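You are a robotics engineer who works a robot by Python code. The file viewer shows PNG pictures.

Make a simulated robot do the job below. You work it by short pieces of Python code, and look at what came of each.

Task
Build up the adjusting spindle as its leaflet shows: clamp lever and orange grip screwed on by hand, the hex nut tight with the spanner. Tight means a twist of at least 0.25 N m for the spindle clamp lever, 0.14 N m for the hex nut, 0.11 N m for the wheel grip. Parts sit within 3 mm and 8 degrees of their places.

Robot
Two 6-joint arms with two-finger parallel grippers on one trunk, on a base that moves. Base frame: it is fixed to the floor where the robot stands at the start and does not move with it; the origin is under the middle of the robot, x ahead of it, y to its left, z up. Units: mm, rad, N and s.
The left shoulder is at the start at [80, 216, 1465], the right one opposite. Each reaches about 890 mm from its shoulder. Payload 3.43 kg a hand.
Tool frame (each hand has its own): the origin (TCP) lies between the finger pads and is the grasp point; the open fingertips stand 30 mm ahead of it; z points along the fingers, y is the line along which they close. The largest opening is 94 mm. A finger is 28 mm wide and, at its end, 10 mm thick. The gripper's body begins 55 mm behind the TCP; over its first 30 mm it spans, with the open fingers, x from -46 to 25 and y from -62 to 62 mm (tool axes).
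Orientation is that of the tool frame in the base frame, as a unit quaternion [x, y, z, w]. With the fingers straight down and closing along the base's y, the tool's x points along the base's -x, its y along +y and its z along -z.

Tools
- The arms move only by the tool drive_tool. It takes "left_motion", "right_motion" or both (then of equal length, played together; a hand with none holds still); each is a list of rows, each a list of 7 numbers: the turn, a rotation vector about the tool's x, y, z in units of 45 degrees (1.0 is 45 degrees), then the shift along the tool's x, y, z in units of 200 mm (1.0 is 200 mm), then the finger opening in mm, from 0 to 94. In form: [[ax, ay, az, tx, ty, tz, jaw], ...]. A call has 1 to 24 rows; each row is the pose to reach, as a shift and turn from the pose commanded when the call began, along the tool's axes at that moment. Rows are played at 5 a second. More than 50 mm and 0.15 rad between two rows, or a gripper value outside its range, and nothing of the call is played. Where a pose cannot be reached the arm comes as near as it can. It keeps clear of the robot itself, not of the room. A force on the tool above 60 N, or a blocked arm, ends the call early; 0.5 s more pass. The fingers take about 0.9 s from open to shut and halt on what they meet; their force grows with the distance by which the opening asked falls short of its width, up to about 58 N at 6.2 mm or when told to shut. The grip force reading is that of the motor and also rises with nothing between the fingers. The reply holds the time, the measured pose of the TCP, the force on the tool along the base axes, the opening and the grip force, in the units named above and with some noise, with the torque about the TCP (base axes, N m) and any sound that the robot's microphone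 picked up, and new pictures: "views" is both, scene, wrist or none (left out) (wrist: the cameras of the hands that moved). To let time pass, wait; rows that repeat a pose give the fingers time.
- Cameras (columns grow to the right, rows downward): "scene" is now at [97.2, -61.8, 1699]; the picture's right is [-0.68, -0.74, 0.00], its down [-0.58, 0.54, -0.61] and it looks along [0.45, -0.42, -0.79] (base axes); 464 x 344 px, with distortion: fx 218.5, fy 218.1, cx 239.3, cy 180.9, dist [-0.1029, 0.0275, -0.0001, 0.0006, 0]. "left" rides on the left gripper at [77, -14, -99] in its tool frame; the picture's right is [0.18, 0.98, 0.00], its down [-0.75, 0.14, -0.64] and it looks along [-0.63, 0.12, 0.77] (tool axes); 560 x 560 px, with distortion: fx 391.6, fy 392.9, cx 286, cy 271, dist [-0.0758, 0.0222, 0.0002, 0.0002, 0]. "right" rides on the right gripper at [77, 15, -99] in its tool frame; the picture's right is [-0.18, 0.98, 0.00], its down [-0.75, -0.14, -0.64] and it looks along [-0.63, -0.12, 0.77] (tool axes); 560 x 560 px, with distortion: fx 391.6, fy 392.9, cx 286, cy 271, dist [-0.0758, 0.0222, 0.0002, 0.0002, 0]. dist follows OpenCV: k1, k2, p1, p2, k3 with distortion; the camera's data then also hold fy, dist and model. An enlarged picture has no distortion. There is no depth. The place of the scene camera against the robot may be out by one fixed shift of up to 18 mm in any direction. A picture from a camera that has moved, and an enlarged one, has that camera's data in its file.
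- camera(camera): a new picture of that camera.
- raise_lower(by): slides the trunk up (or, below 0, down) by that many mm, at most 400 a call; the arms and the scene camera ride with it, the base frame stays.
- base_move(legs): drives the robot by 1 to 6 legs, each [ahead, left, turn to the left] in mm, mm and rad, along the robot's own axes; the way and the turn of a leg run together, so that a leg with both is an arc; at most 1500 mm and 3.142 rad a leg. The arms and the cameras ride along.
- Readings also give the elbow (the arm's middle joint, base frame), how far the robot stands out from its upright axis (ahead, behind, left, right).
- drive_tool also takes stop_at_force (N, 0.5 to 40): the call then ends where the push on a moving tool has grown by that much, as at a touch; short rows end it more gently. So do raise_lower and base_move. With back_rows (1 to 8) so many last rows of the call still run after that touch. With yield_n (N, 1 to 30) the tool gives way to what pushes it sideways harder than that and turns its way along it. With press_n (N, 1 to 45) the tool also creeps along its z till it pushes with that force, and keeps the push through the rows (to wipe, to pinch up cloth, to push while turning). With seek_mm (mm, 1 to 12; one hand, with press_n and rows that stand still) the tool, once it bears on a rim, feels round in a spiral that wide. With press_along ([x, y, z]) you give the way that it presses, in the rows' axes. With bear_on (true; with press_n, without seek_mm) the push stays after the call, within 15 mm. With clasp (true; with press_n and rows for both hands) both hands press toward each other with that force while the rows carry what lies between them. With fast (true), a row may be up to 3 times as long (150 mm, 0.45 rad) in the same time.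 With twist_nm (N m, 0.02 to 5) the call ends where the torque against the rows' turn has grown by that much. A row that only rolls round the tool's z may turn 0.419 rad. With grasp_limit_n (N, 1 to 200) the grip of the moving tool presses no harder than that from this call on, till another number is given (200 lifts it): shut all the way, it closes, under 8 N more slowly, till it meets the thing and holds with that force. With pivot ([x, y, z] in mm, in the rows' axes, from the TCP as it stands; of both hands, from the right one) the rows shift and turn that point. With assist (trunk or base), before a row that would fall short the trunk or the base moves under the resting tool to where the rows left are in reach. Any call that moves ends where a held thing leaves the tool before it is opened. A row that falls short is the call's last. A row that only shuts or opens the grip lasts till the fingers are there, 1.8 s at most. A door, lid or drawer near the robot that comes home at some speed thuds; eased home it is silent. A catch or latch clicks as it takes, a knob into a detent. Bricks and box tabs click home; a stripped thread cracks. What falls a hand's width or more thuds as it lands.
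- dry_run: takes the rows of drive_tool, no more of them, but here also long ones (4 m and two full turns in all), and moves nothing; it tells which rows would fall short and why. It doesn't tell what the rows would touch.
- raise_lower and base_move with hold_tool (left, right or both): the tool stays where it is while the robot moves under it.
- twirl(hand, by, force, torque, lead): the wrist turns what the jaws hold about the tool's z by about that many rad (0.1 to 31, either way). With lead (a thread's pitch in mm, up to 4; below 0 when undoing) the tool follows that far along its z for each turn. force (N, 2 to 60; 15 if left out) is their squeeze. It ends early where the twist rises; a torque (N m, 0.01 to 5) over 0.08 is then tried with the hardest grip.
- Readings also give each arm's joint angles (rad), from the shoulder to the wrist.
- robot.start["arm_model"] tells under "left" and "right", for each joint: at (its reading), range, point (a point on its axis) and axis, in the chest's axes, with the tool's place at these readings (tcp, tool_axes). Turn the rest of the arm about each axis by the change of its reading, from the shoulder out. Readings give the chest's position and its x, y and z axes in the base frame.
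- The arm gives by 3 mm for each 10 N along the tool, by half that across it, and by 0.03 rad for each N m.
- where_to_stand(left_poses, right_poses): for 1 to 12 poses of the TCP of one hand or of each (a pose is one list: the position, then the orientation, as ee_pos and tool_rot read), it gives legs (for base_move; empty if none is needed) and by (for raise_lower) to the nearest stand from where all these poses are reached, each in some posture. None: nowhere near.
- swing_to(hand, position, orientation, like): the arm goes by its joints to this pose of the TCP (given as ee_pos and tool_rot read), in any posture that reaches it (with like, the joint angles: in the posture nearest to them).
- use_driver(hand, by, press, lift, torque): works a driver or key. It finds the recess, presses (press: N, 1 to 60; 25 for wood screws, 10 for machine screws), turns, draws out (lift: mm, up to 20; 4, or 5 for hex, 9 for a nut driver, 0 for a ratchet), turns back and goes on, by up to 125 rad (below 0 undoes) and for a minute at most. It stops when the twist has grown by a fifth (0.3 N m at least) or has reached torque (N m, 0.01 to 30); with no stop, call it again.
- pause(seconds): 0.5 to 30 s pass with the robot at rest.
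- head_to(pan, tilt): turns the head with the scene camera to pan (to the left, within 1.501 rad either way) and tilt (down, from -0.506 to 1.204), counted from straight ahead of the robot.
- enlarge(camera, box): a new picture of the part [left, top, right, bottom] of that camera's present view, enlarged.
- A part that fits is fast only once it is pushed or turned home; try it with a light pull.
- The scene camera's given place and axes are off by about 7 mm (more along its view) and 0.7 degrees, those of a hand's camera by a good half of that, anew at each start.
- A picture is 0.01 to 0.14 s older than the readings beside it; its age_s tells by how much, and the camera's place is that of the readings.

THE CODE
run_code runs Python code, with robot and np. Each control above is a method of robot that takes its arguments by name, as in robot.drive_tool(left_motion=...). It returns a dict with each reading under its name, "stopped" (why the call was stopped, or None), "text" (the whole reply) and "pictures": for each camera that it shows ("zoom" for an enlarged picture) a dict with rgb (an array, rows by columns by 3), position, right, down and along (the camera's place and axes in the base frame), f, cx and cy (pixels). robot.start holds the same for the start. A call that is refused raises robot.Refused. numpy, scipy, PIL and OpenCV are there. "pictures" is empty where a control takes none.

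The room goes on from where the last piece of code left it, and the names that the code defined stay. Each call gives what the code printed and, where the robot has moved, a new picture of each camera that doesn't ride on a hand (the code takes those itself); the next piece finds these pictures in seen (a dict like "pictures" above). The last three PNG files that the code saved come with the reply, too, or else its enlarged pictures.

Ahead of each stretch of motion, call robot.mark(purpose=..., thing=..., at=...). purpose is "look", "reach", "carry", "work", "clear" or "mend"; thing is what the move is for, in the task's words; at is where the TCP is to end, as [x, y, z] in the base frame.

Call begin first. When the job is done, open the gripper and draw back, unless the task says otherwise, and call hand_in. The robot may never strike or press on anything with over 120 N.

Request:
begin()

```text
The code runs in /workdir/runs/start0.
time_s: 0.0
left_ee_pos: [460.9, -13.9, 999.8]
left_tool_rot: [0.001, 1.0, 0.0, 0.0]
left_contact_force: [0.5, 0.8, -0.1]
left_moment: [-0.03, 0.0, 0.01]
left_width: 94.0
left_grip_force: 0.1
left_joint angles: [-0.543, 0.278, 0.0, 1.66, 0.0, -1.936, 0.543]
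left_elbow: [197.6, 146.4, 1126.7]
right_ee_pos: [278.6, -411.3, 998.8]
right_tool_rot: [0.0, 1.0, -0.001, 0.002]
right_contact_force: [0.2, -0.2, -0.1]
right_moment: [0.02, 0.04, 0.01]
right_width: 93.9
right_grip_force: 0.1
right_joint angles: [0.777, -0.169, 0.0, 2.183, 0.002, -2.011, -0.775]
right_elbow: [65.2, -198.4, 1102.6]
trunk travel left (down, up): [-796.0, 44.0]
robot x, y, heading: [-0.9, 2.2, 0.003]
stands out: [513.0, 341.0, 312.0, 473.0]
chest position: [-0.4, -1.2, 1464.3]
chest axes: [[1.0, 0.0, -0.0002], [0.0, 1.0, 0.0001], [0.0002, -0.0001, 1.0]]
head pan, tilt: [-0.745, 0.911]
at 0 s; pictures: scene
```

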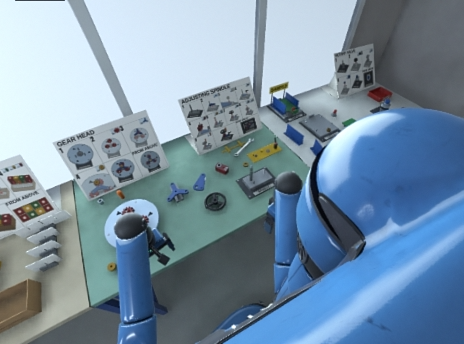

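```python
from PIL import Image
import json
print(robot.start.keys())
print(robot.start['arm_model'])
def save(p,name): Image.fromarray(np.asarray(p['rgb']).astype('uint8')).save(name)
r=robot.enlarge(camera='scene',box=[172,70,272,160]); z1=r['pictures']['zoom']; save(z1,'a.png'); print({k:v for k,v in z1.items() if k!='rgb'}, z1['rgb'].shape)
r=robot.enlarge(camera='scene',box=[160,130,290,225]); z2=r['pictures']['zoom']; save(z2,'b.png')
```

```text
dict_keys(['stopped', 'text', 'time_s', 'left_ee_pos', 'left_tool_rot', 'left_contact_force', 'left_moment', 'left_width', 'left_grip_force', 'left_joint angles', 'left_elbow', 'right_ee_pos', 'right_tool_rot', 'right_contact_force', 'right_moment', 'right_width', 'right_grip_force', 'right_joint angles', 'right_elbow', 'trunk travel left (down, up)', 'robot x, y, heading', 'stands out', 'chest position', 'chest axes', 'head pan, tilt', 'pictures', 'arm_model'])
{'left': {'at': [-0.54367, 0.27716, 0.0, 1.65911, 0.0, -1.93627, 0.5435], 'range': [[-1.8675, 1.8675], [-1.15192, 2.16421], [0.0, 0.0], [0.03491, 2.56563], [-2.86234, 2.86234], [-2.00713, 2.00713], [-3.00197, 3.00197]], 'point': [[79.8, 215.7, 102.1], [79.8, 215.7, 0.2], [105.2, 200.3, -104.4], [195.2, 146.0, -338.3], [287.7, 90.1, -336.5], [460.3, -14.2, -259.3], [460.3, -14.2, -329.3]], 'axis': [[-0.0002, 0.0001, 1.0], [-0.5172, -0.8559, 0.0], [0.0, 0.0, 0.0], [-0.5172, -0.8559, 0.0], [-0.7993, 0.483, -0.3576], [-0.5172, -0.8559, -0.0001], [-0.0003, 0.0001, 1.0]], 'slides': [False, False, False, False, False, False, False], 'tcp': [460.4, -14.2, -464.3], 'tool_axes': [[-1.0, 0.0, -0.0003], [0.0, 1.0, -0.0001], [0.0003, -0.0001, -1.0]]}, 'right': {'at': [0.77597, -0.16947, 0.0, 2.18428, 0.00122, -2.00992, -0.77475], 'range': [[-1.8675, 1.8675], [-1.15192, 2.16421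], [0.0, 0.0], [0.03491, 2.56563], [-2.86234, 2.86234], [-2.00713, 2.00713], [-3.00197, 3.00197]], 'point': [[79.8, -215.5, 102.1], [79.8, -215.5, 0.2], [66.7, -202.7, -106.9], [62.2, -198.3, -363.3], [139.1, -273.7, -353.0], [278.2, -410.3, -260.2], [278.5, -410.4, -330.2]], 'axis': [[0.0002, -0.0001, -1.0], [-0.7004, -0.7137, -0.0001], [0.0, 0.0, 0.0], [-0.7004, -0.7137, -0.0001], [0.6445, -0.6325, 0.4296], [-0.7, -0.7141, -0.0012], [0.0043, -0.0025, -1.0]], 'slides': [False, False, False, False, False, False, False], 'tcp': [279.1, -410.8, -465.2], 'tool_axes': [[-1.0, 0.0007, -0.0043], [0.0007, 1.0, -0.0025], [0.0043, -0.0025, -1.0]]}}
{'position': array([  97.2,  -61.8, 1699. ]), 'right': array([-6.775e-01, -7.355e-01,  1.000e-04]), 'down': array([-0.5812,  0.5354, -0.6128]), 'along': array([ 0.4507, -0.4152, -0.7902]), 'f': 807.1, 'cx': 298.8, 'cy': 425.3, 'age_s': 0.028} (348, 464, 3)
at 0 s; pictures: a.png, b.png
```

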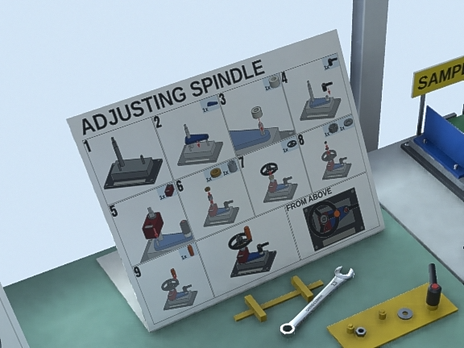

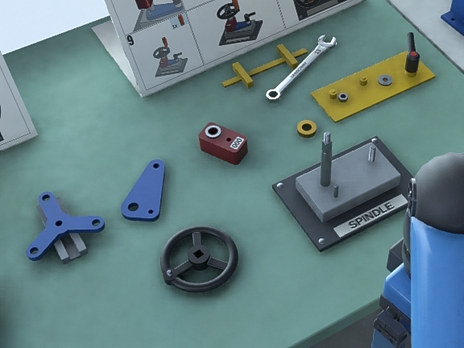

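```python
def zoom(box,name,cam='scene',up=2):
    r=robot.enlarge(camera=cam,box=box); z=r['pictures']['zoom']
    im=Image.fromarray(np.asarray(z['rgb']).astype('uint8'))
    if up!=1: im=im.resize((im.width*up,im.height*up),Image.BICUBIC)
    if name: im.save(name)
    return z
za=zoom([180,90,226,124],'a.png'); zb=zoom([214,80,260,114],'b.png'); zc=zoom([186,116,232,150],'c.png')
print(za['f'])
```

```text
2113.4
at 0 s; pictures: a.png, b.png, c.png
```

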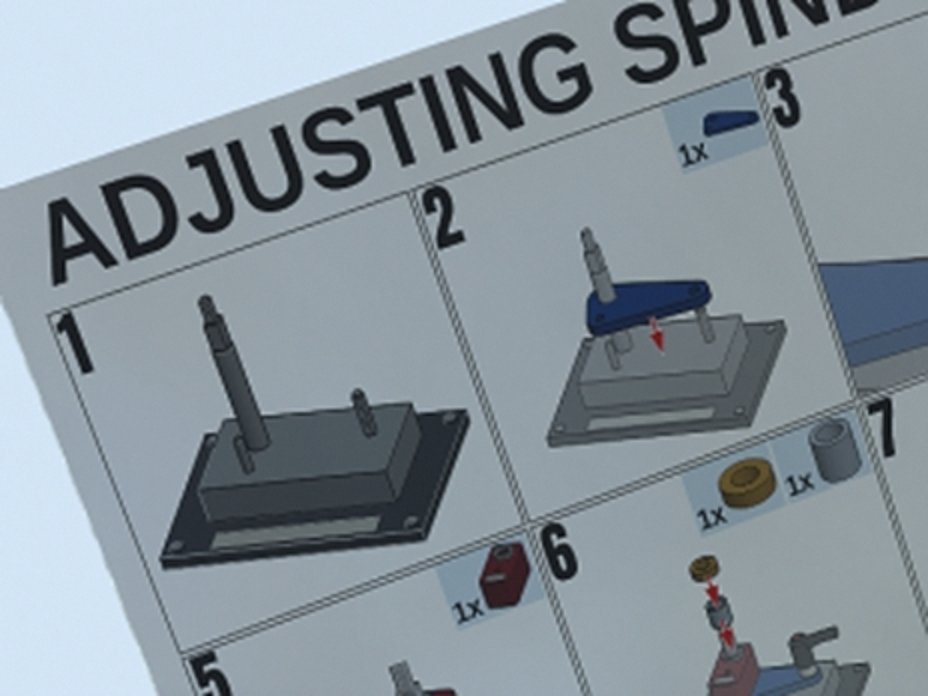

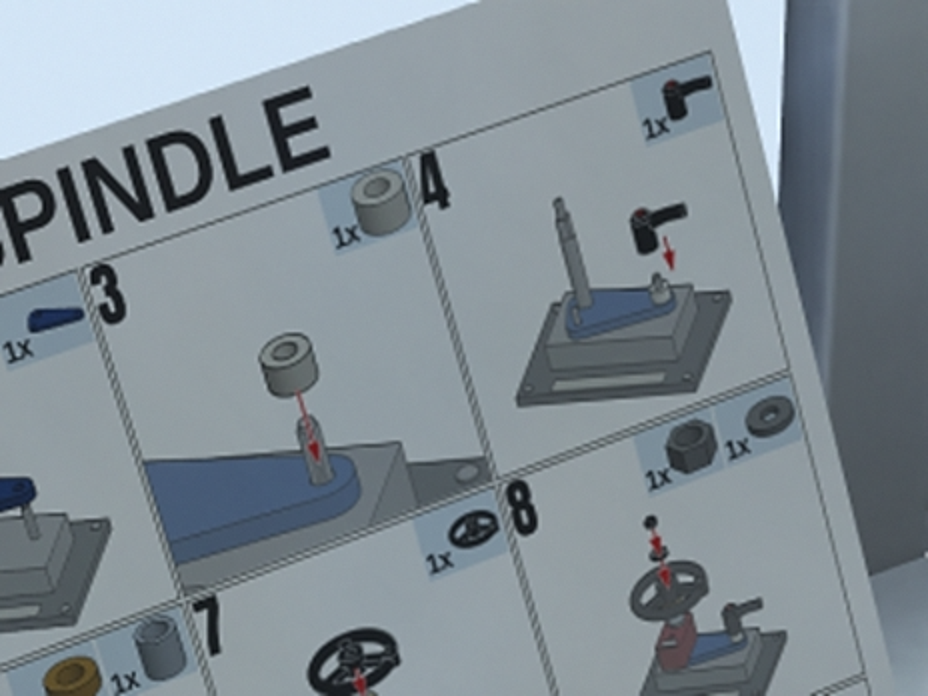

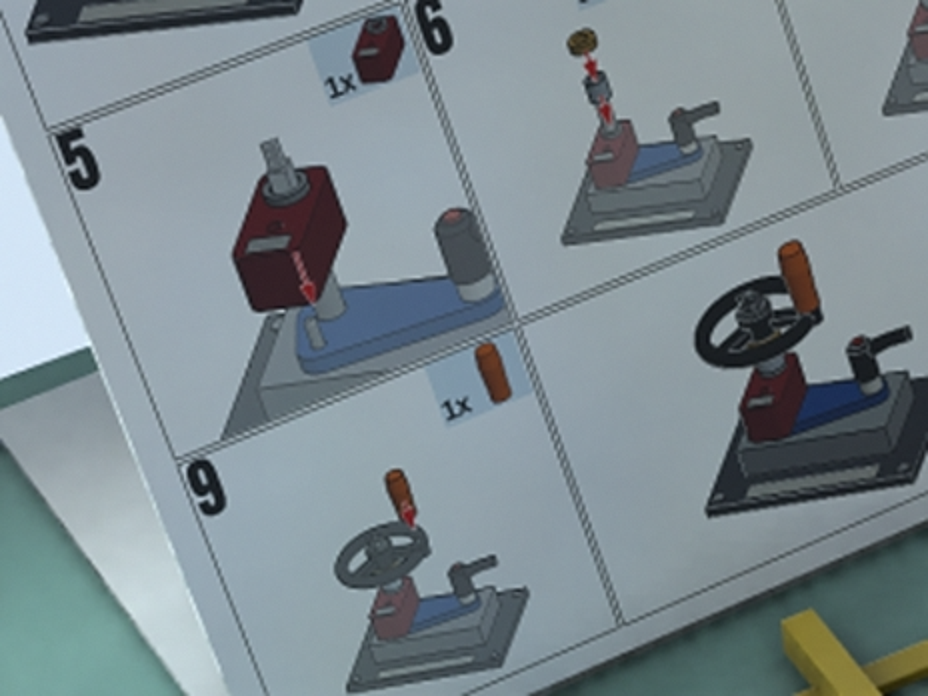

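```python
za=zoom([218,104,264,138],'a.png'); zb=zoom([222,128,292,180],'b.png'); zc=zoom([70,150,200,280],'c.png')
```

```text
at 0 s; pictures: a.png, b.png, c.png
```

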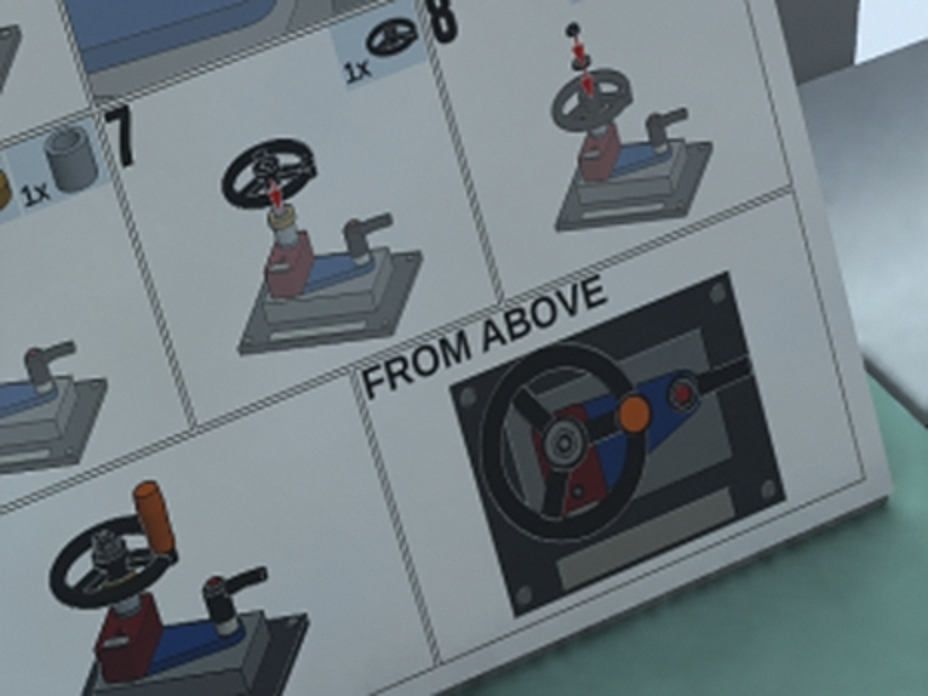

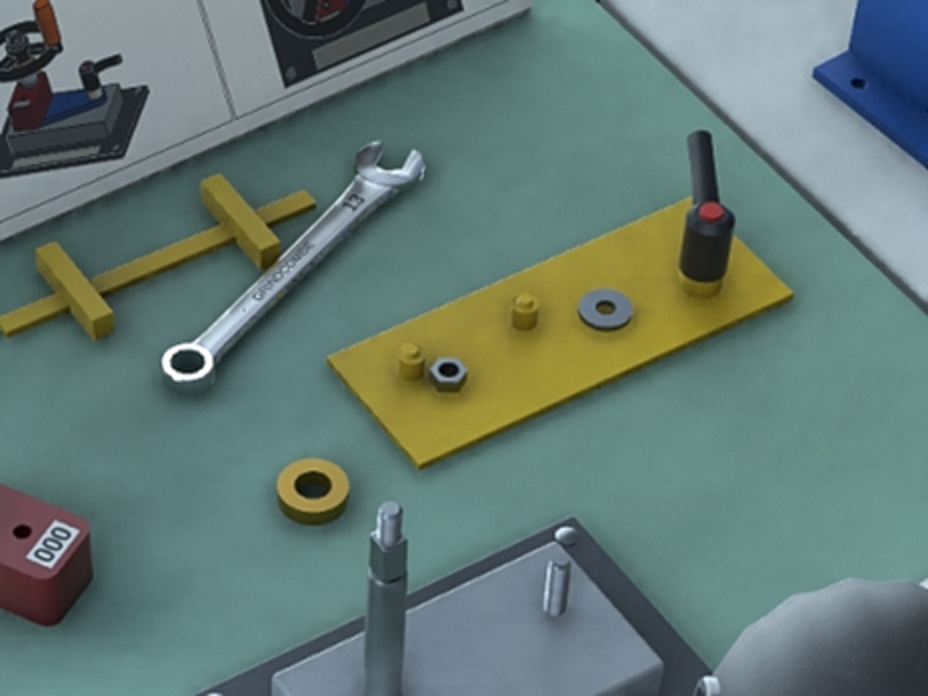

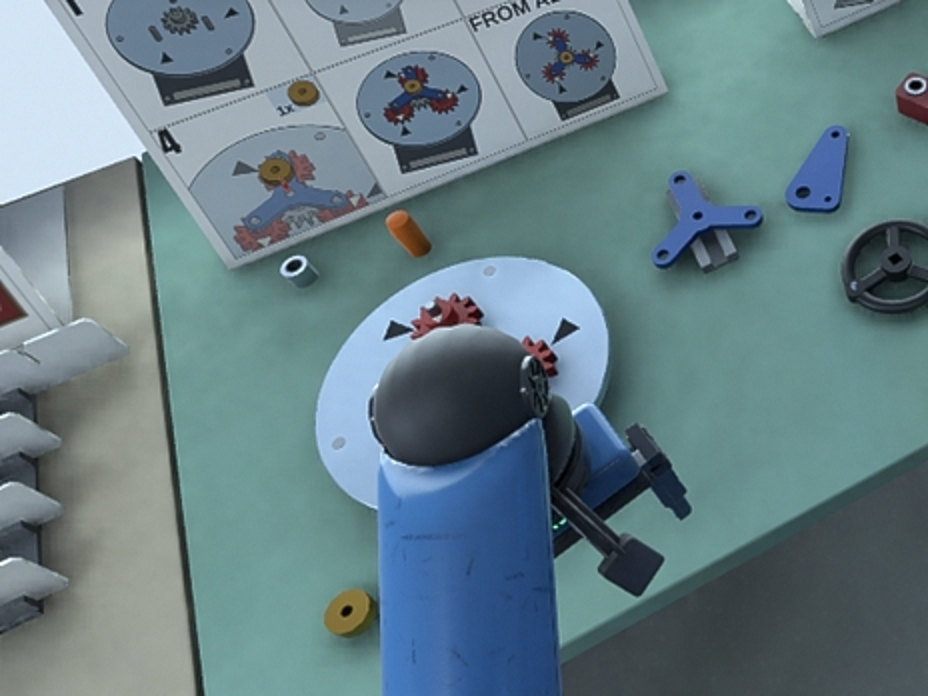

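```python
pl=robot.camera(camera='left')['pictures']['left']; pr=robot.camera(camera='right')['pictures']['right']
save(pl,'a.png'); save(pr,'b.png')
for p in (pl,pr): print({k:v for k,v in p.items() if k!='rgb'})
ps=robot.camera(camera='scene')['pictures']['scene']; print({k:v for k,v in ps.items() if k!='rgb'})
Image.fromarray(ps['rgb']).resize((464*2,344*2),Image.BICUBIC).save('c.png')
```

```text
{'position': array([ 382.3,  -30.2, 1101.7]), 'right': array([-0.1858,  0.9826,  0.0012]), 'down': array([0.7529, 0.1416, 0.6427]), 'along': array([ 0.6314,  0.1202, -0.7661]), 'f': 391.6, 'cx': 286.0, 'cy': 271.0, 'fy': 392.9, 'dist': array([-0.0758,  0.0222,  0.0002,  0.0002,  0.    ]), 'model': 'radial', 'age_s': 0.047}
{'position': array([ 201.2, -396.4, 1097.3]), 'right': array([ 0.1862,  0.9825, -0.0022]), 'down': array([ 0.751 , -0.1408,  0.645 ]), 'along': array([ 0.6335, -0.1218, -0.7641]), 'f': 391.6, 'cx': 286.0, 'cy': 271.0, 'fy': 392.9, 'dist': array([-0.0758,  0.0222,  0.0002,  0.0002,  0.    ]), 'model': 'radial', 'age_s': 0.034}
{'position': array([  97.2,  -61.8, 1699. ]), 'right': array([-6.775e-01, -7.355e-01,  1.000e-04]), 'down': array([-0.5812,  0.5354, -0.6128]), 'along': array([ 0.4507, -0.4152, -0.7902]), 'f': 218.5, 'cx': 239.3, 'cy': 180.9, 'fy': 218.1, 'dist': array([-1.029e-01,  2.750e-02, -1.000e-04,  6.000e-04,  0.000e+00]), 'model': 'radial', 'age_s': 0.028}
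at 0 s; pictures: a.png, b.png, c.png
```

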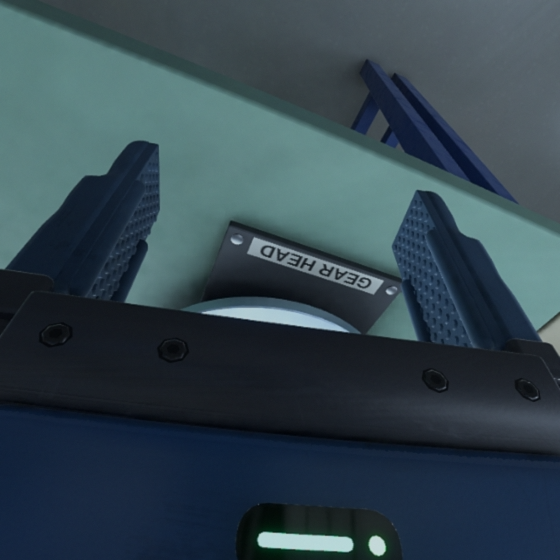

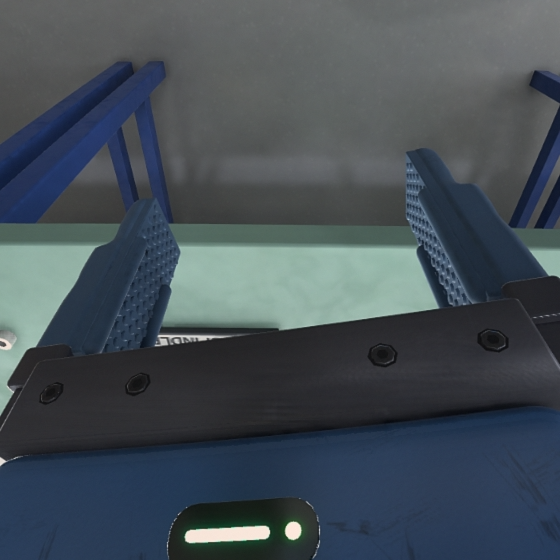

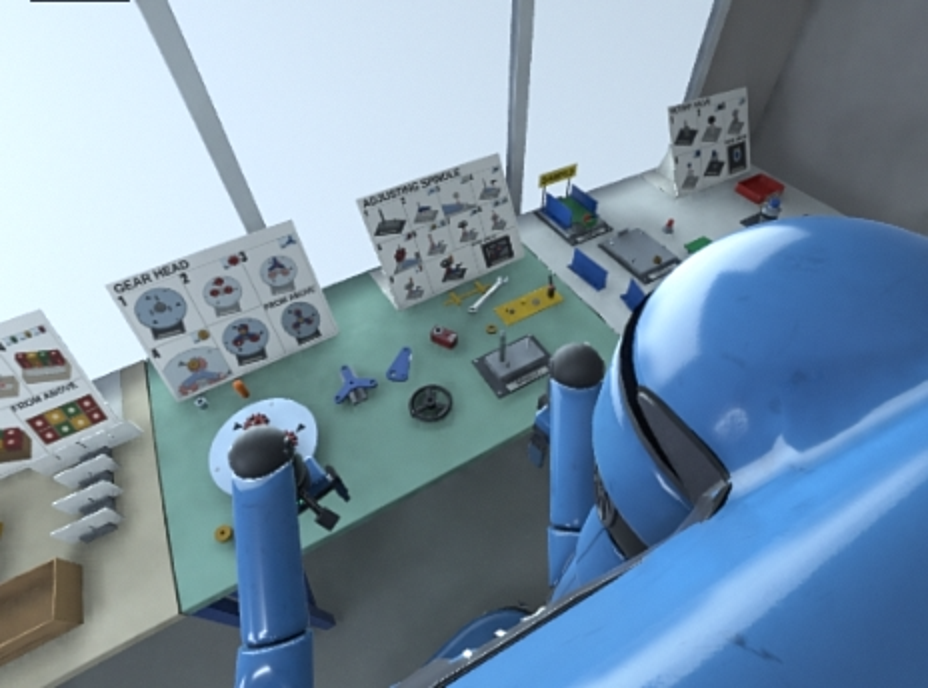

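```python
import cv2
from scipy.spatial.transform import Rotation as Rot
np.set_printoptions(precision=3,suppress=True,linewidth=150)
def ray(p,u,v):
    f=p['f']; fy=p.get('fy',f)
    if 'dist' in p and p['dist'] is not None:
        K=np.array([[f,0,p['cx']],[0,fy,p['cy']],[0,0,1.]])
        x,y=cv2.undistortPointsIter(np.array([[[u,v]]],float),K,np.array(p['dist'],float),None,None,(3,50,1e-9))[0,0]
    else: x,y=(u-p['cx'])/f,(v-p['cy'])/fy
    d=np.array(p['along'])+x*np.array(p['right'])+y*np.array(p['down'])
    return np.array(p['position'],float),d/np.linalg.norm(d)
def onz(p,u,v,z):
    o,d=ray(p,u,v); return o+d*(z-o[2])/d[2]
def proj(p,P):
    P=np.atleast_2d(np.array(P,float))-np.array(p['position'])
    x=P@np.array(p['right']); y=P@np.array(p['down']); z=P@np.array(p['along'])
    x=x/z;y=y/z
    if 'dist' in p and p['dist'] is not None:
        k1,k2,p1,p2,k3=p['dist']; r2=x*x+y*y; s=1+k1*r2+k2*r2**2+k3*r2**3
        x,y=x*s+2*p1*x*y+p2*(r2+2*x*x), y*s+p1*(r2+2*y*y)+2*p2*x*y
    return np.squeeze(np.c_[p['f']*x+p['cx'],p.get('fy',p['f'])*y+p['cy']])
def tri(*rays):
    A=np.zeros((3,3));b=np.zeros(3)
    for o,d in rays:
        M=np.eye(3)-np.outer(d,d);A+=M;b+=M@o
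    P=np.linalg.solve(A,b)
    return P,[float(np.linalg.norm(np.cross(P-o,d))) for o,d in rays]
za=zoom([228,160,284,202],'a.png')
zb=zoom([140,280,300,400],'b.png',cam='right')
zc=zoom([0,300,100,375],'c.png',cam='right')
```

```text
at 0 s; pictures: a.png, b.png, c.png
```

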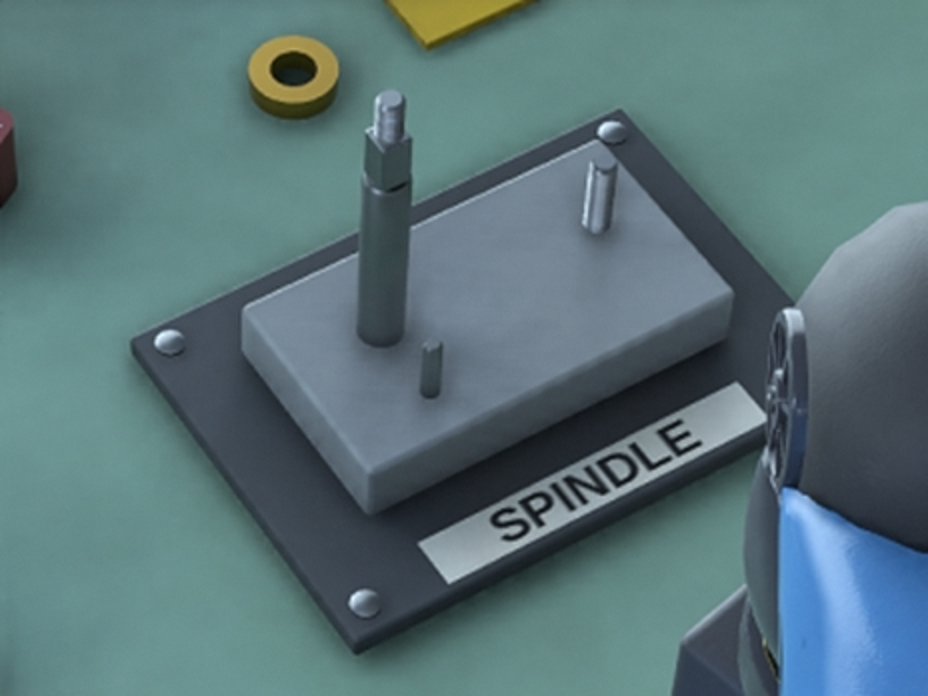

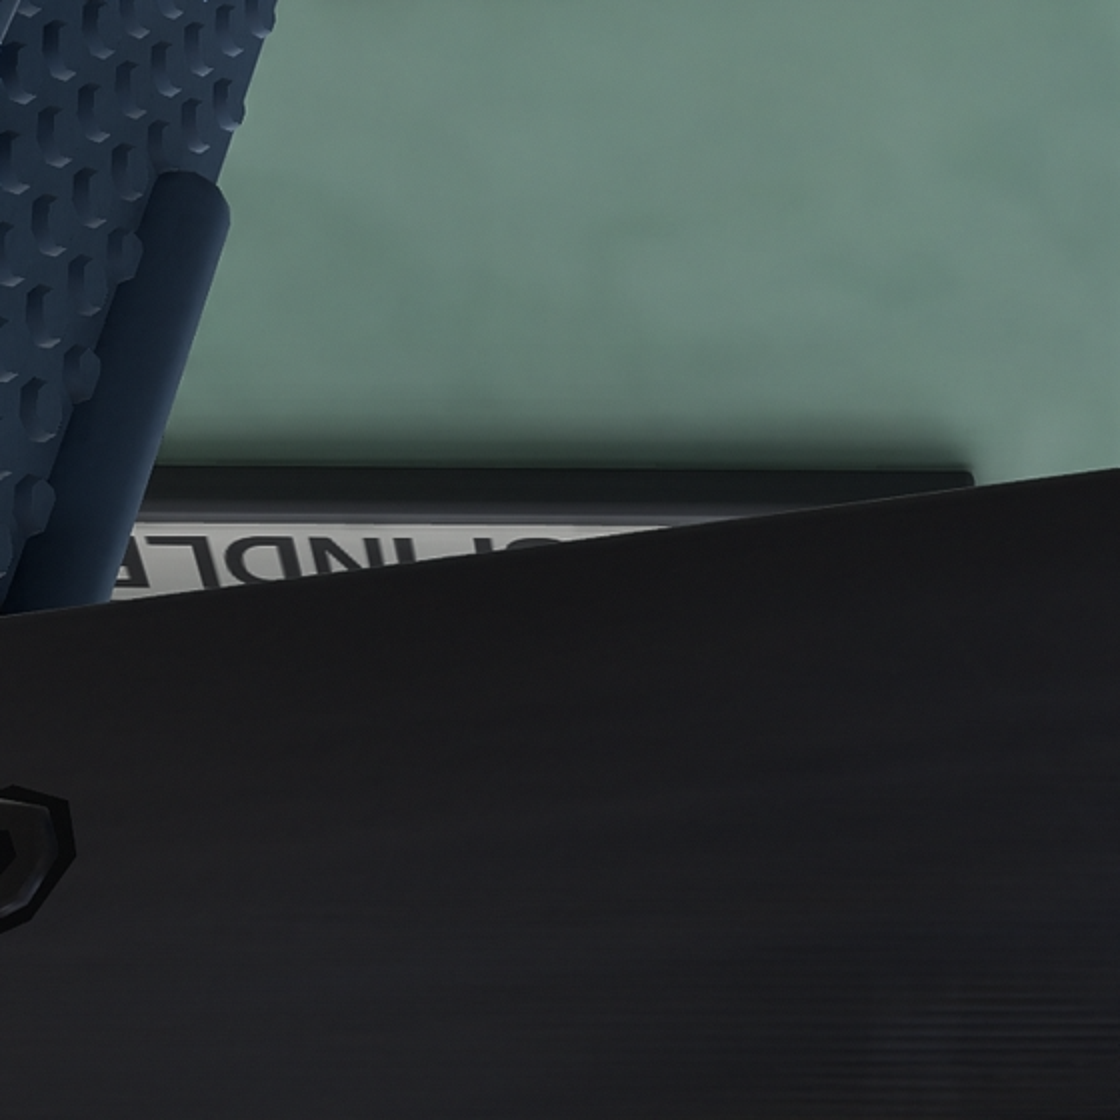

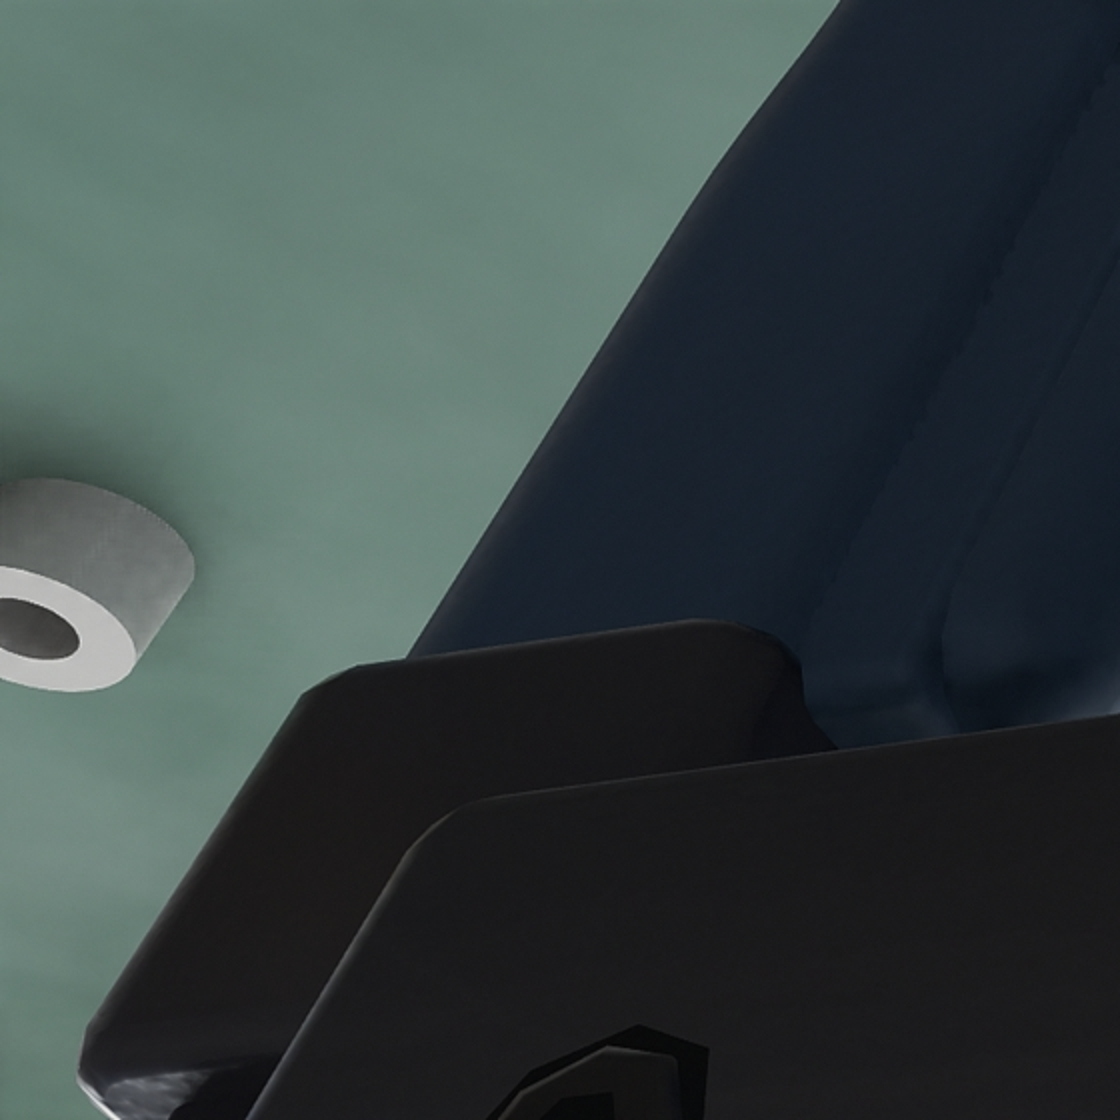

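```python
def scaled(z,up):
    z=dict(z); im=Image.fromarray(np.asarray(z['rgb']).astype('uint8'))
    if up!=1:
        im=im.resize((int(im.width*up),int(im.height*up)),Image.BICUBIC)
        z['f']*=up
        if 'fy' in z: z['fy']*=up
        z['cx']=(z['cx']+.5)*up-.5; z['cy']=(z['cy']+.5)*up-.5
    z['rgb']=np.array(im); return z
za2,zb2,zc2=[scaled(z,2) for z in (za,zb,zc)]
def zoom(box,name,cam='scene',up=2):
    z=scaled(robot.enlarge(camera=cam,box=[int(round(b)) for b in box])['pictures']['zoom'],up)
    if name: save(z,name)
    return z
P,e=tri(ray(za2,357,655),ray(zb2,972,472)); print(P,e)
Z=P[2]
print('edge R',onz(pr,100,244,Z),onz(pr,400,247,Z))
print('edge L',onz(pl,100,50,Z),onz(pl,400,165,Z))
print('edge S',onz(ps,91,306,Z),onz(ps,260,216,Z))
for n,(u,v) in dict(plate=(200,183),wheel=(215,201),counter=(222,168),ring=(245,165),sleeve=(100,202),grip=(122,197),lever=(275,148),spanner=(244,147),leafl=(199,155),leafr=(262,128),gearleafl=(88,200),gearleafr=(170,166)).items(): print(n,onz(ps,u,v,Z))
print('spacer',onz(zc2,90,540,Z))
```

```text
[ 459.389 -455.93   866.804] [4.473523090223155, 4.473523090223059]
edge R [ 341.233 -563.746  866.804] [ 385.121 -346.33   866.804]
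edge L [ 440.528 -122.204  866.804] [474.926  62.373 866.804]
edge S [515.255 261.649 866.804] [ 370.904 -434.9    866.804]
plate [ 690.282 -351.605  866.804]
wheel [ 561.582 -340.649  866.804]
counter [ 691.958 -490.744  866.804]
ring [ 627.902 -590.31   866.804]
sleeve [920.401  63.644 866.804]
grip [874.38  -29.156 866.804]
lever [ 607.504 -798.27   866.804]
spanner [ 728.086 -678.086  866.804]
leafl [ 846.558 -459.552  866.804]
leafr [ 775.154 -871.08   866.804]
gearleafl [972.319 104.8   866.804]
gearleafr [ 885.205 -302.407  866.804]
spacer [ 421.517 -704.31   866.804]
at 0 s; pictures: none, as the robot has not moved
```

```python
s_plate=zoom([184,166,228,199],'a.png'); s_wheel=zoom([194,185,238,218],'b.png'); s_far=zoom([88,182,132,215],'c.png')
```

```text
at 0 s; pictures: a.png, b.png, c.png
```

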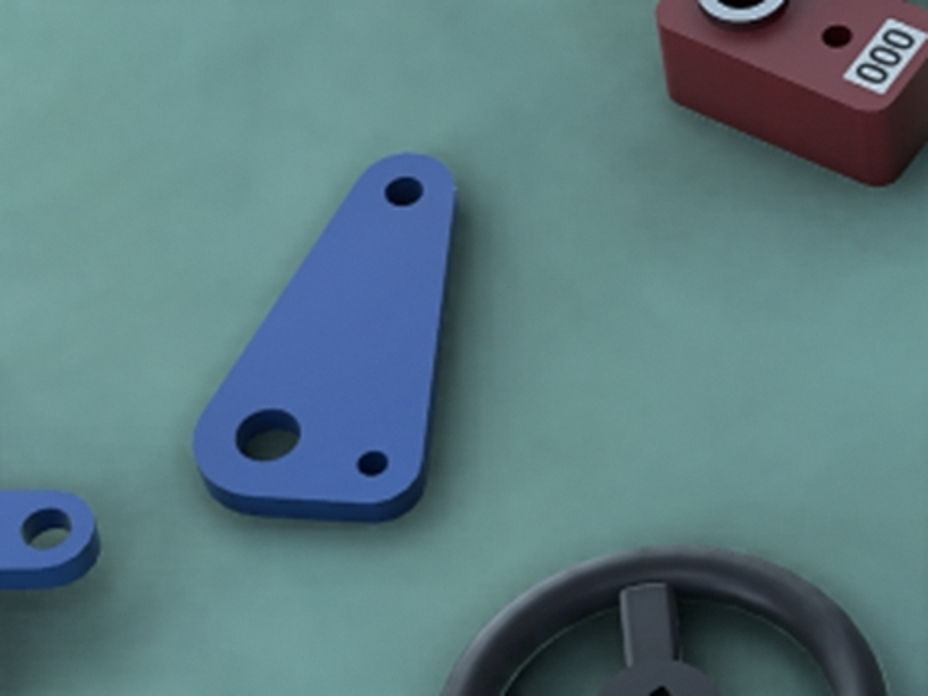

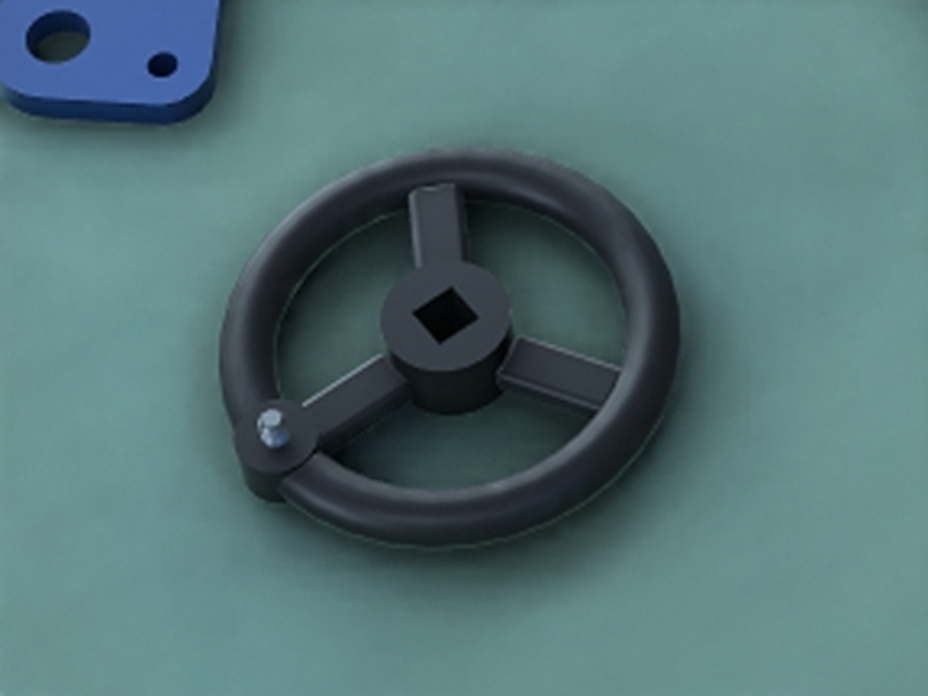

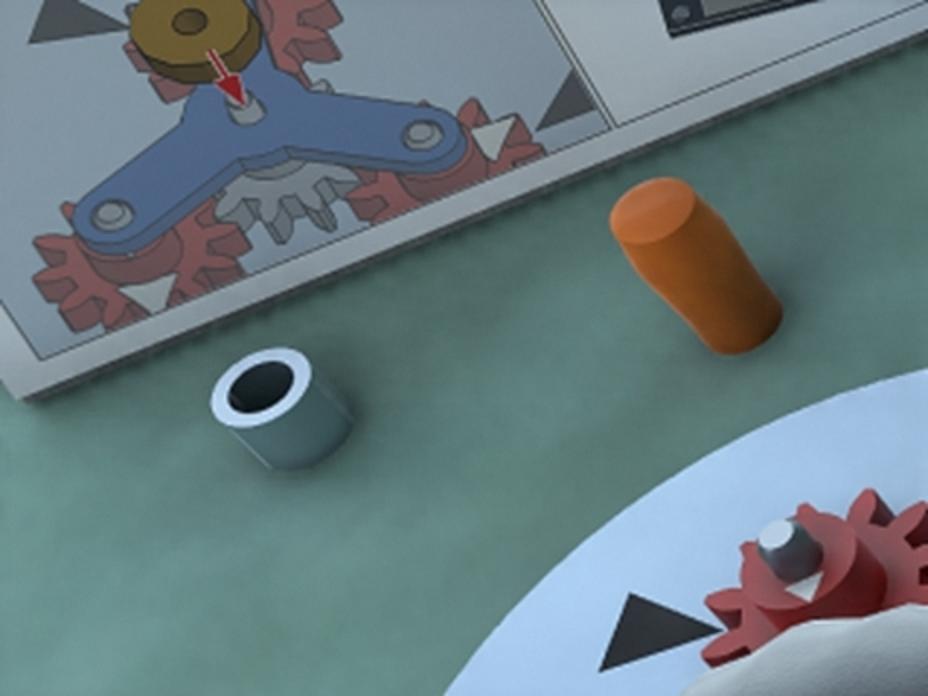

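```python
s_cnt=zoom([208,150,252,183],'a.png'); s_tray=zoom([243,132,287,165],'b.png'); s_base=zoom([150,240,290,344],'c.png'); s_span=zoom([218,130,262,163],None); s_spin=za2
```

```text
at 0 s; pictures: a.png, b.png, c.png
```

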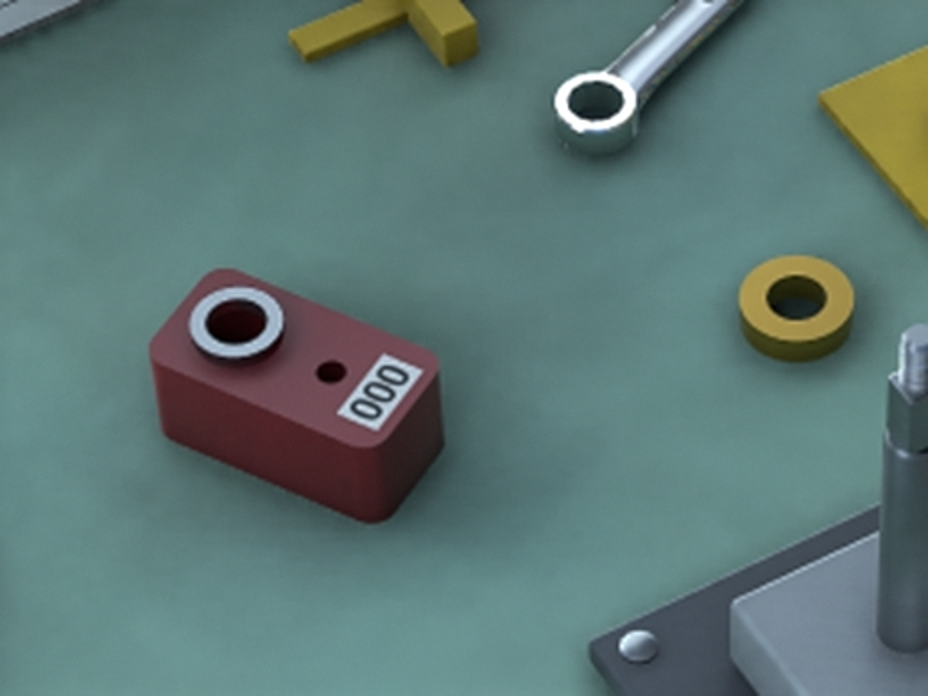

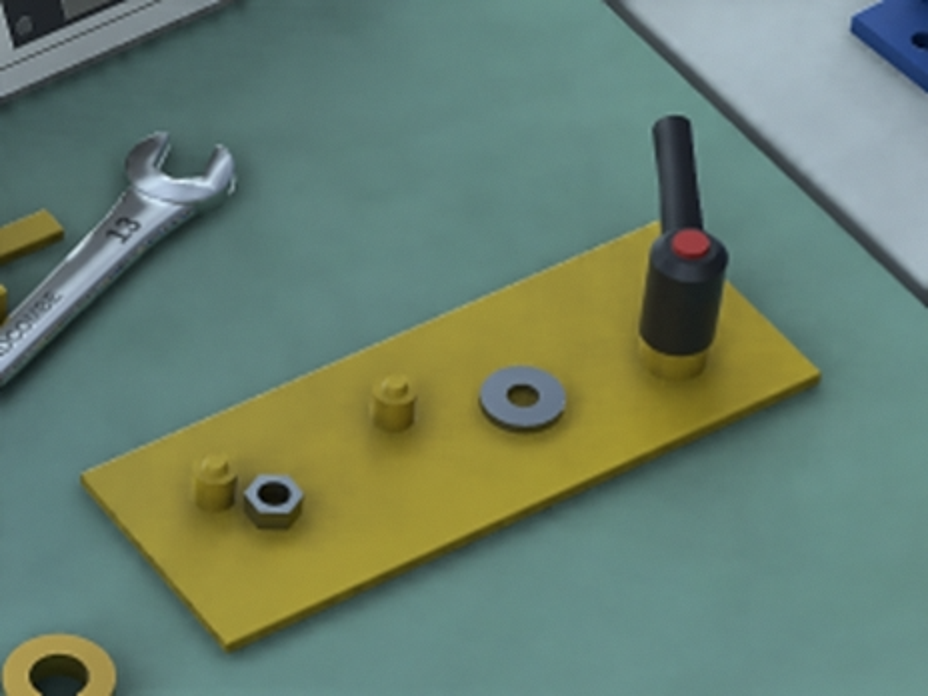

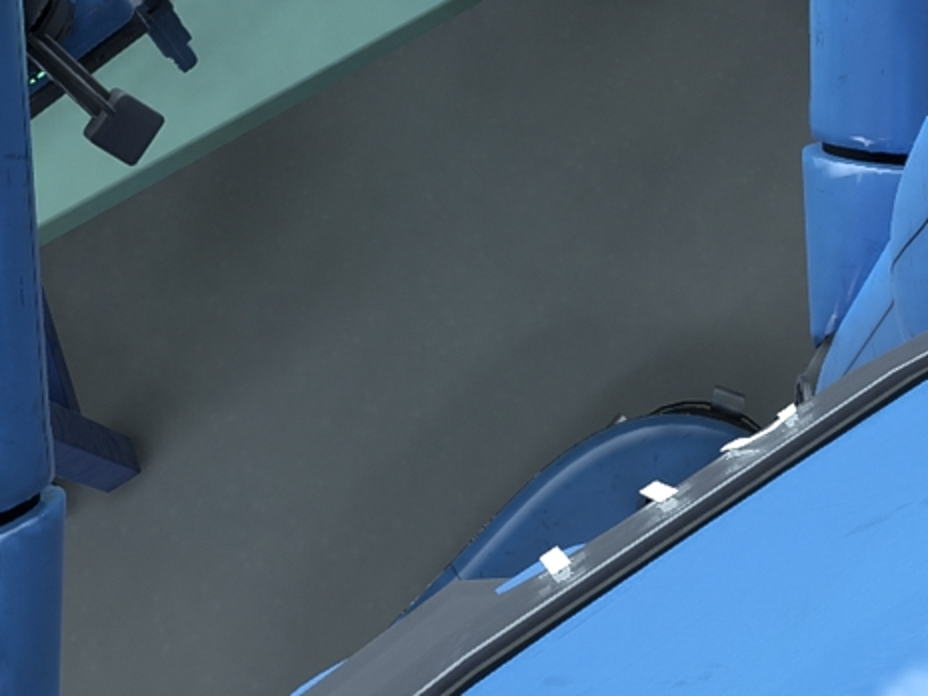

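```python
Z=865.
def height(p,uvb,uvt,zb):
    B=onz(p,*uvb,zb); o,d=ray(p,*uvt); t=(B[:2]-o[:2])@d[:2]/(d[:2]@d[:2]); return B,(o+t*d)[2]-zb
print('base plate th',height(s_spin,(357,655),(357,641),Z))
print('block',height(s_spin,(372,514),(371,472),Z+6))
ZB=Z+26
print('spindle',height(s_spin,(381,328),(391,98),ZB), height(s_spin,(381,328),(387,177),ZB)[1],height(s_spin,(381,328),(389,136),ZB)[1])
print('pin',height(s_spin,(430,390),(433,346),ZB))
print('stud',height(s_spin,(597,224),(604,162),ZB))
for uv in [(244,306),(371,472),(733,294),(599,139)]: print('blk',onz(s_spin,*uv,ZB))
print('plate th',height(s_plate,(300,519),(298,501),Z))
for uv in [(268,435),(372,463),(403,191)]: print('plate hole',onz(s_plate,*uv,Z+8))
print('wheel hub',height(s_wheel,(447,415),(445,371),Z),onz(s_wheel,445,314,Z+18),onz(s_wheel,276,436,Z+14),np.linalg.norm(onz(s_wheel,220,350,Z+6)-onz(s_wheel,680,340,Z+6)),np.linalg.norm(onz(s_wheel,381,318,Z+18)-onz(s_wheel,511,312,Z+18)))
print('counter',height(s_cnt,(375,522),(371,447),Z),onz(s_cnt,237,321,Z+36),onz(s_cnt,331,372,Z+33))
print('ring',height(s_cnt,(796,361),(797,342),Z),onz(s_cnt,797,298,Z+8),np.linalg.norm(onz(s_cnt,739,298,Z+8)-onz(s_cnt,855,298,Z+8)))
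print('sleeve',height(s_far,(303,428),(261,387),Z)); print('grip',height(s_far,(740,320),(653,210),Z))
print('lever',height(s_tray,(678,360),(690,242),Z+3),onz(s_tray,672,122,Z+50))
print('washer',onz(s_tray,522,396,Z+5),'nut',onz(s_tray,273,494,Z+10),'peg',onz(s_tray,216,496,Z+3),onz(s_tray,393,416,Z+3))
for z in (100,200,300):
  print(z,[onz(s_base,*uv,z)[:2].round() for uv in [(410,610),(460,555),(550,462),(620,420),(690,402),(730,388),(760,425)]])
print('foot',onz(s_base,140,472,0),onz(s_base,110,490,40))
print(robot.where_to_stand(right_poses=[[540,-500,1060,0,1,0,0],[690,-352,897,0,1,0,0],[728,-678,897,0,1,0,0],[607,-798,920,0,1,0,0],[421,-704,897,0,1,0,0]])['text'])
print(robot.where_to_stand(left_poses=[[920,64,897,0,1,0,0],[874,-29,920,0,1,0,0]])['text'])
print(robot.where_to_stand(left_poses=[[920,64,897,0,1,0,0],[874,-29,920,0,1,0,0],[540,-500,1060,0,1,0,0]])['text'])
```

```text
base plate th (array([ 462.484, -461.508,  865.   ]), np.float64(6.993684389594932))
block (array([ 490.687, -494.611,  871.   ]), np.float64(20.048123082704365))
spindle (array([ 525.767, -531.486,  891.   ]), np.float64(98.2223210941454)) 66.18662318215809 83.02103452633878
pin (array([ 500.588, -526.066,  891.   ]), np.float64(20.18494257533871))
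stud (array([ 510.557, -604.972,  891.   ]), np.float64(27.613701052051738))
blk [ 558.109 -508.206  891.   ]
blk [ 491.514 -493.903  891.   ]
blk [ 466.046 -614.67   891.   ]
blk [ 532.791 -629.379  891.   ]
plate th (array([ 661.239, -318.728,  865.   ]), np.float64(6.681929877282414))
plate hole [ 679.459 -324.632  873.   ]
plate hole [ 657.388 -337.149  873.   ]
plate hole [ 715.889 -389.538  873.   ]
wheel hub (array([ 546.842, -328.985,  865.   ]), np.float64(17.241403205758047)) [ 556.969 -338.594  883.   ] [ 559.528 -294.967  879.   ] 98.45436805173524 27.529191940293458
counter (array([ 646.867, -476.666,  865.   ]), np.float64(27.21235704541425)) [ 691.208 -474.493  901.   ] [ 666.362 -482.008  898.   ]
ring (array([ 616.188, -584.485,  865.   ]), np.float64(6.9147897511837755)) [ 625.764 -593.71   873.   ] 28.155066169423005
sleeve (array([911.844,  58.08 , 865.   ]), np.float64(18.410985675032748))
grip (array([871.097, -31.268, 865.   ]), np.float64(46.506836065601874))
lever (array([ 600.361, -792.73 ,  868.   ]), np.float64(40.67870790824895)) [ 631.507 -816.315  915.   ]
washer [ 617.633 -751.253  870.   ] nut [ 633.19  -674.968  875.   ] peg [ 647.076 -668.997  868.   ] [ 636.485 -722.985  868.   ]
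100 [array([247.,  42.]), array([248., -22.]), array([ 246., -141.]), array([ 225., -220.]), array([ 186., -286.]), array([ 167., -327.]), array([ 121., -325.])]
200 [array([237.,  36.]), array([238., -24.]), array([ 237., -136.]), array([ 217., -210.]), array([ 181., -272.]), array([ 162., -310.]), array([ 120., -309.])]
300 [array([228.,  29.]), array([229., -27.]), array([ 228., -131.]), array([ 209., -200.]), array([ 175., -258.]), array([ 158., -294.]), array([ 118., -292.])]
foot [553.112 191.219   0.   ] [549.716 217.214  40.   ]
legs: None
by: None
legs: [[300.0, -75.0, 0.0], [0.0, 0.0, -0.262]]
by: -100.0
legs: [[300.0, 0.0, 0.0], [0.0, 0.0, -1.047]]
by: 0.0
at 0 s; pictures: scene
```

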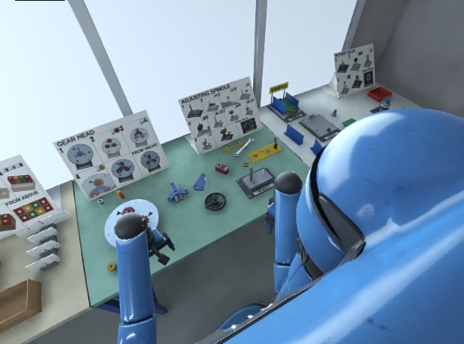

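```python
r=robot.camera(camera='right'); print(r.keys()); print(r['text'])
for i in range(4):
    p=robot.camera(camera='right')['pictures']['right']; print(p['position'],p['along'],p['right'])
r=robot.dry_run(right_motion=[[0,0,0,0,0,0,94]]); print(r.keys(), r['text'])
r=robot.dry_run(right_motion=[[0,0,0,0,0,-0.1,94],[0,0,0,0,0,-0.2,94],[0,0,0,0,0,-0.3,94]]); print(r['text'])
for h in ('left','right'):
    p=pl if h=='left' else pr
    R=Rot.from_quat(robot.start[h+'_tool_rot']).as_matrix()
    print(h,R.T@(p['position']-np.array(robot.start[h+'_ee_pos'])),R.T@p['right'],R.T@p['down'],R.T@p['along'])
```

```text
dict_keys(['stopped', 'text', 'taken', 'pictures'])
taken
[ 201.2 -396.4 1097.3] [ 0.633 -0.122 -0.764] [ 0.186  0.983 -0.002]
[ 201.2 -396.4 1097.3] [ 0.633 -0.122 -0.764] [ 0.186  0.983 -0.002]
[ 201.2 -396.4 1097.3] [ 0.633 -0.122 -0.764] [ 0.186  0.983 -0.002]
[ 201.2 -396.4 1097.3] [ 0.633 -0.122 -0.764] [ 0.186  0.983 -0.002]
dict_keys(['stopped', 'text', 'every row is in reach', 'pictures']) every row is in reach
right hand would fall short: row 1, 2, 3 (row 1: joint 5 at its end (1 is at the shoulder); short by 19.0 mm and 0.0 rad; no clear posture reaches the last pose from here; it does with the base 0.0 mm ahead and 300.0 to the left; it does with the tool turned by [0.0, -0.262, 0.0] rad about the base axes; with assist the robot looks for a place from which the rows are in reach)
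left [  78.567  -16.457 -101.9  ] [ 0.188  0.982 -0.001] [-0.753  0.143 -0.643] [-0.631  0.121  0.766]
right [ 77.005  14.703 -98.838] [-0.186  0.983  0.001] [-0.754 -0.142 -0.642] [-0.63  -0.12   0.767]
at 0 s; pictures: scene
```

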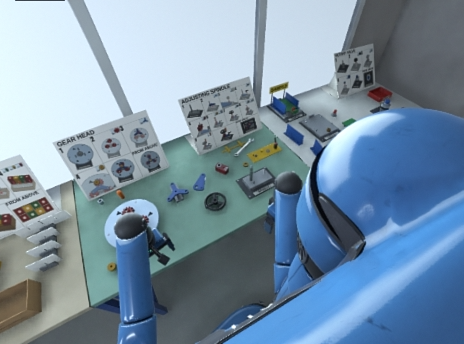

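```python
print('foot R',onz(pr,125,62,0),onz(pr,160,62,0))
import pickle
LOG=[]   # (hand, reading pos, reading quat, camera picture pose)
last=robot.start
def camR(p): 
    M=np.c_[p['right'],p['down'],p['along']]; U,_,Vt=np.linalg.svd(M); return U@Vt
def note(r):
    global last
    last=r
    for h in ('left','right'):
        if h+'_ee_pos' in r:
            p=robot.camera(camera=h)['pictures'][h]
            LOG.append((h,np.array(r[h+'_ee_pos']),np.array(r[h+'_tool_rot']),np.array(p['position']),camR(p)))
    return r
note(robot.start)
th=-0.414; V=np.array([[np.sin(th),-(1-np.cos(th))],[1-np.cos(th),np.sin(th)]])/th
leg=np.linalg.solve(V,[176,-271.5]); print(leg)
robot.mark(purpose='reach',thing='blue clamp plate',at=[592,-470,1044])
r=note(robot.raise_lower(by=44)); print(r['stopped'],r['chest position'])
r=note(robot.base_move(legs=[[float(leg[0]),float(leg[1]),th]])); print(r['text'])
r=note(robot.head_to(pan=0.05,tilt=1.05)); print(r['text'])
pl=robot.camera(camera='left')['pictures']['left']; pr=robot.camera(camera='right')['pictures']['right']
save(pl,'a.png'); save(pr,'b.png')
```

```text
foot R [ 340.362 -849.743    0.   ] [ 359.428 -760.065    0.   ]
[ 229.679 -231.179]
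None [0.6, -0.9, 1508.9]
time_s: 4.3
left_ee_pos: [592.4, -473.2, 1043.9]
left_tool_rot: [0.21, 0.978, 0.001, 0.0]
left_contact_force: [0.5, 1.2, 0.2]
left_moment: [0.01, 0.0, 0.02]
left_width: 94.0
left_grip_force: 0.2
left_joint angles: [-0.543, 0.278, 0.0, 1.662, 0.0, -1.937, 0.543]
left_elbow: [418.1, -220.0, 1169.2]
right_ee_pos: [263.3, -760.4, 1042.5]
right_tool_rot: [0.209, 0.978, -0.001, 0.002]
right_contact_force: [-0.9, 0.1, 0.0]
right_moment: [0.0, 0.01, 0.03]
right_width: 93.9
right_grip_force: 0.2
right_joint angles: [0.775, -0.168, 0.0, 2.185, 0.002, -2.012, -0.773]
right_elbow: [154.6, -481.2, 1144.2]
trunk travel left (down, up): [-839.0, 1.0]
robot x, y, heading: [174.1, -269.5, -0.422]
stands out: [514.0, 407.0, 365.0, 474.0]
chest position: [178.7, -274.0, 1506.9]
chest axes: [[0.9124, -0.4093, -0.0009], [0.4093, 0.9124, 0.0011], [0.0004, -0.0013, 1.0]]
head pan, tilt: [-0.745, 0.911]
time_s: 5.8
left_ee_pos: [590.4, -473.0, 1043.9]
left_tool_rot: [0.21, 0.978, 0.0, -0.001]
left_contact_force: [0.8, 0.3, 0.1]
left_moment: [-0.03, 0.01, -0.02]
left_width: 94.0
left_grip_force: 0.0
left_joint angles: [-0.543, 0.278, 0.0, 1.662, 0.0, -1.939, 0.543]
left_elbow: [415.7, -217.3, 1167.9]
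right_ee_pos: [264.1, -760.1, 1042.6]
right_tool_rot: [0.209, 0.978, -0.001, 0.002]
right_contact_force: [-0.4, -0.1, 0.3]
right_moment: [0.05, 0.04, 0.04]
right_width: 93.9
right_grip_force: 0.2
right_joint angles: [0.775, -0.168, 0.0, 2.185, 0.002, -2.012, -0.773]
right_elbow: [154.6, -481.2, 1144.2]
trunk travel left (down, up): [-839.0, 1.0]
robot x, y, heading: [174.1, -269.3, -0.422]
stands out: [513.0, 407.0, 365.0, 473.0]
chest position: [177.8, -271.4, 1506.7]
chest axes: [[0.9124, -0.4092, -0.0001], [0.4092, 0.9124, 0.0], [0.0001, -0.0001, 1.0]]
head pan, tilt: [0.051, 1.052]
at 6 s; pictures: scene, a.png, b.png
```

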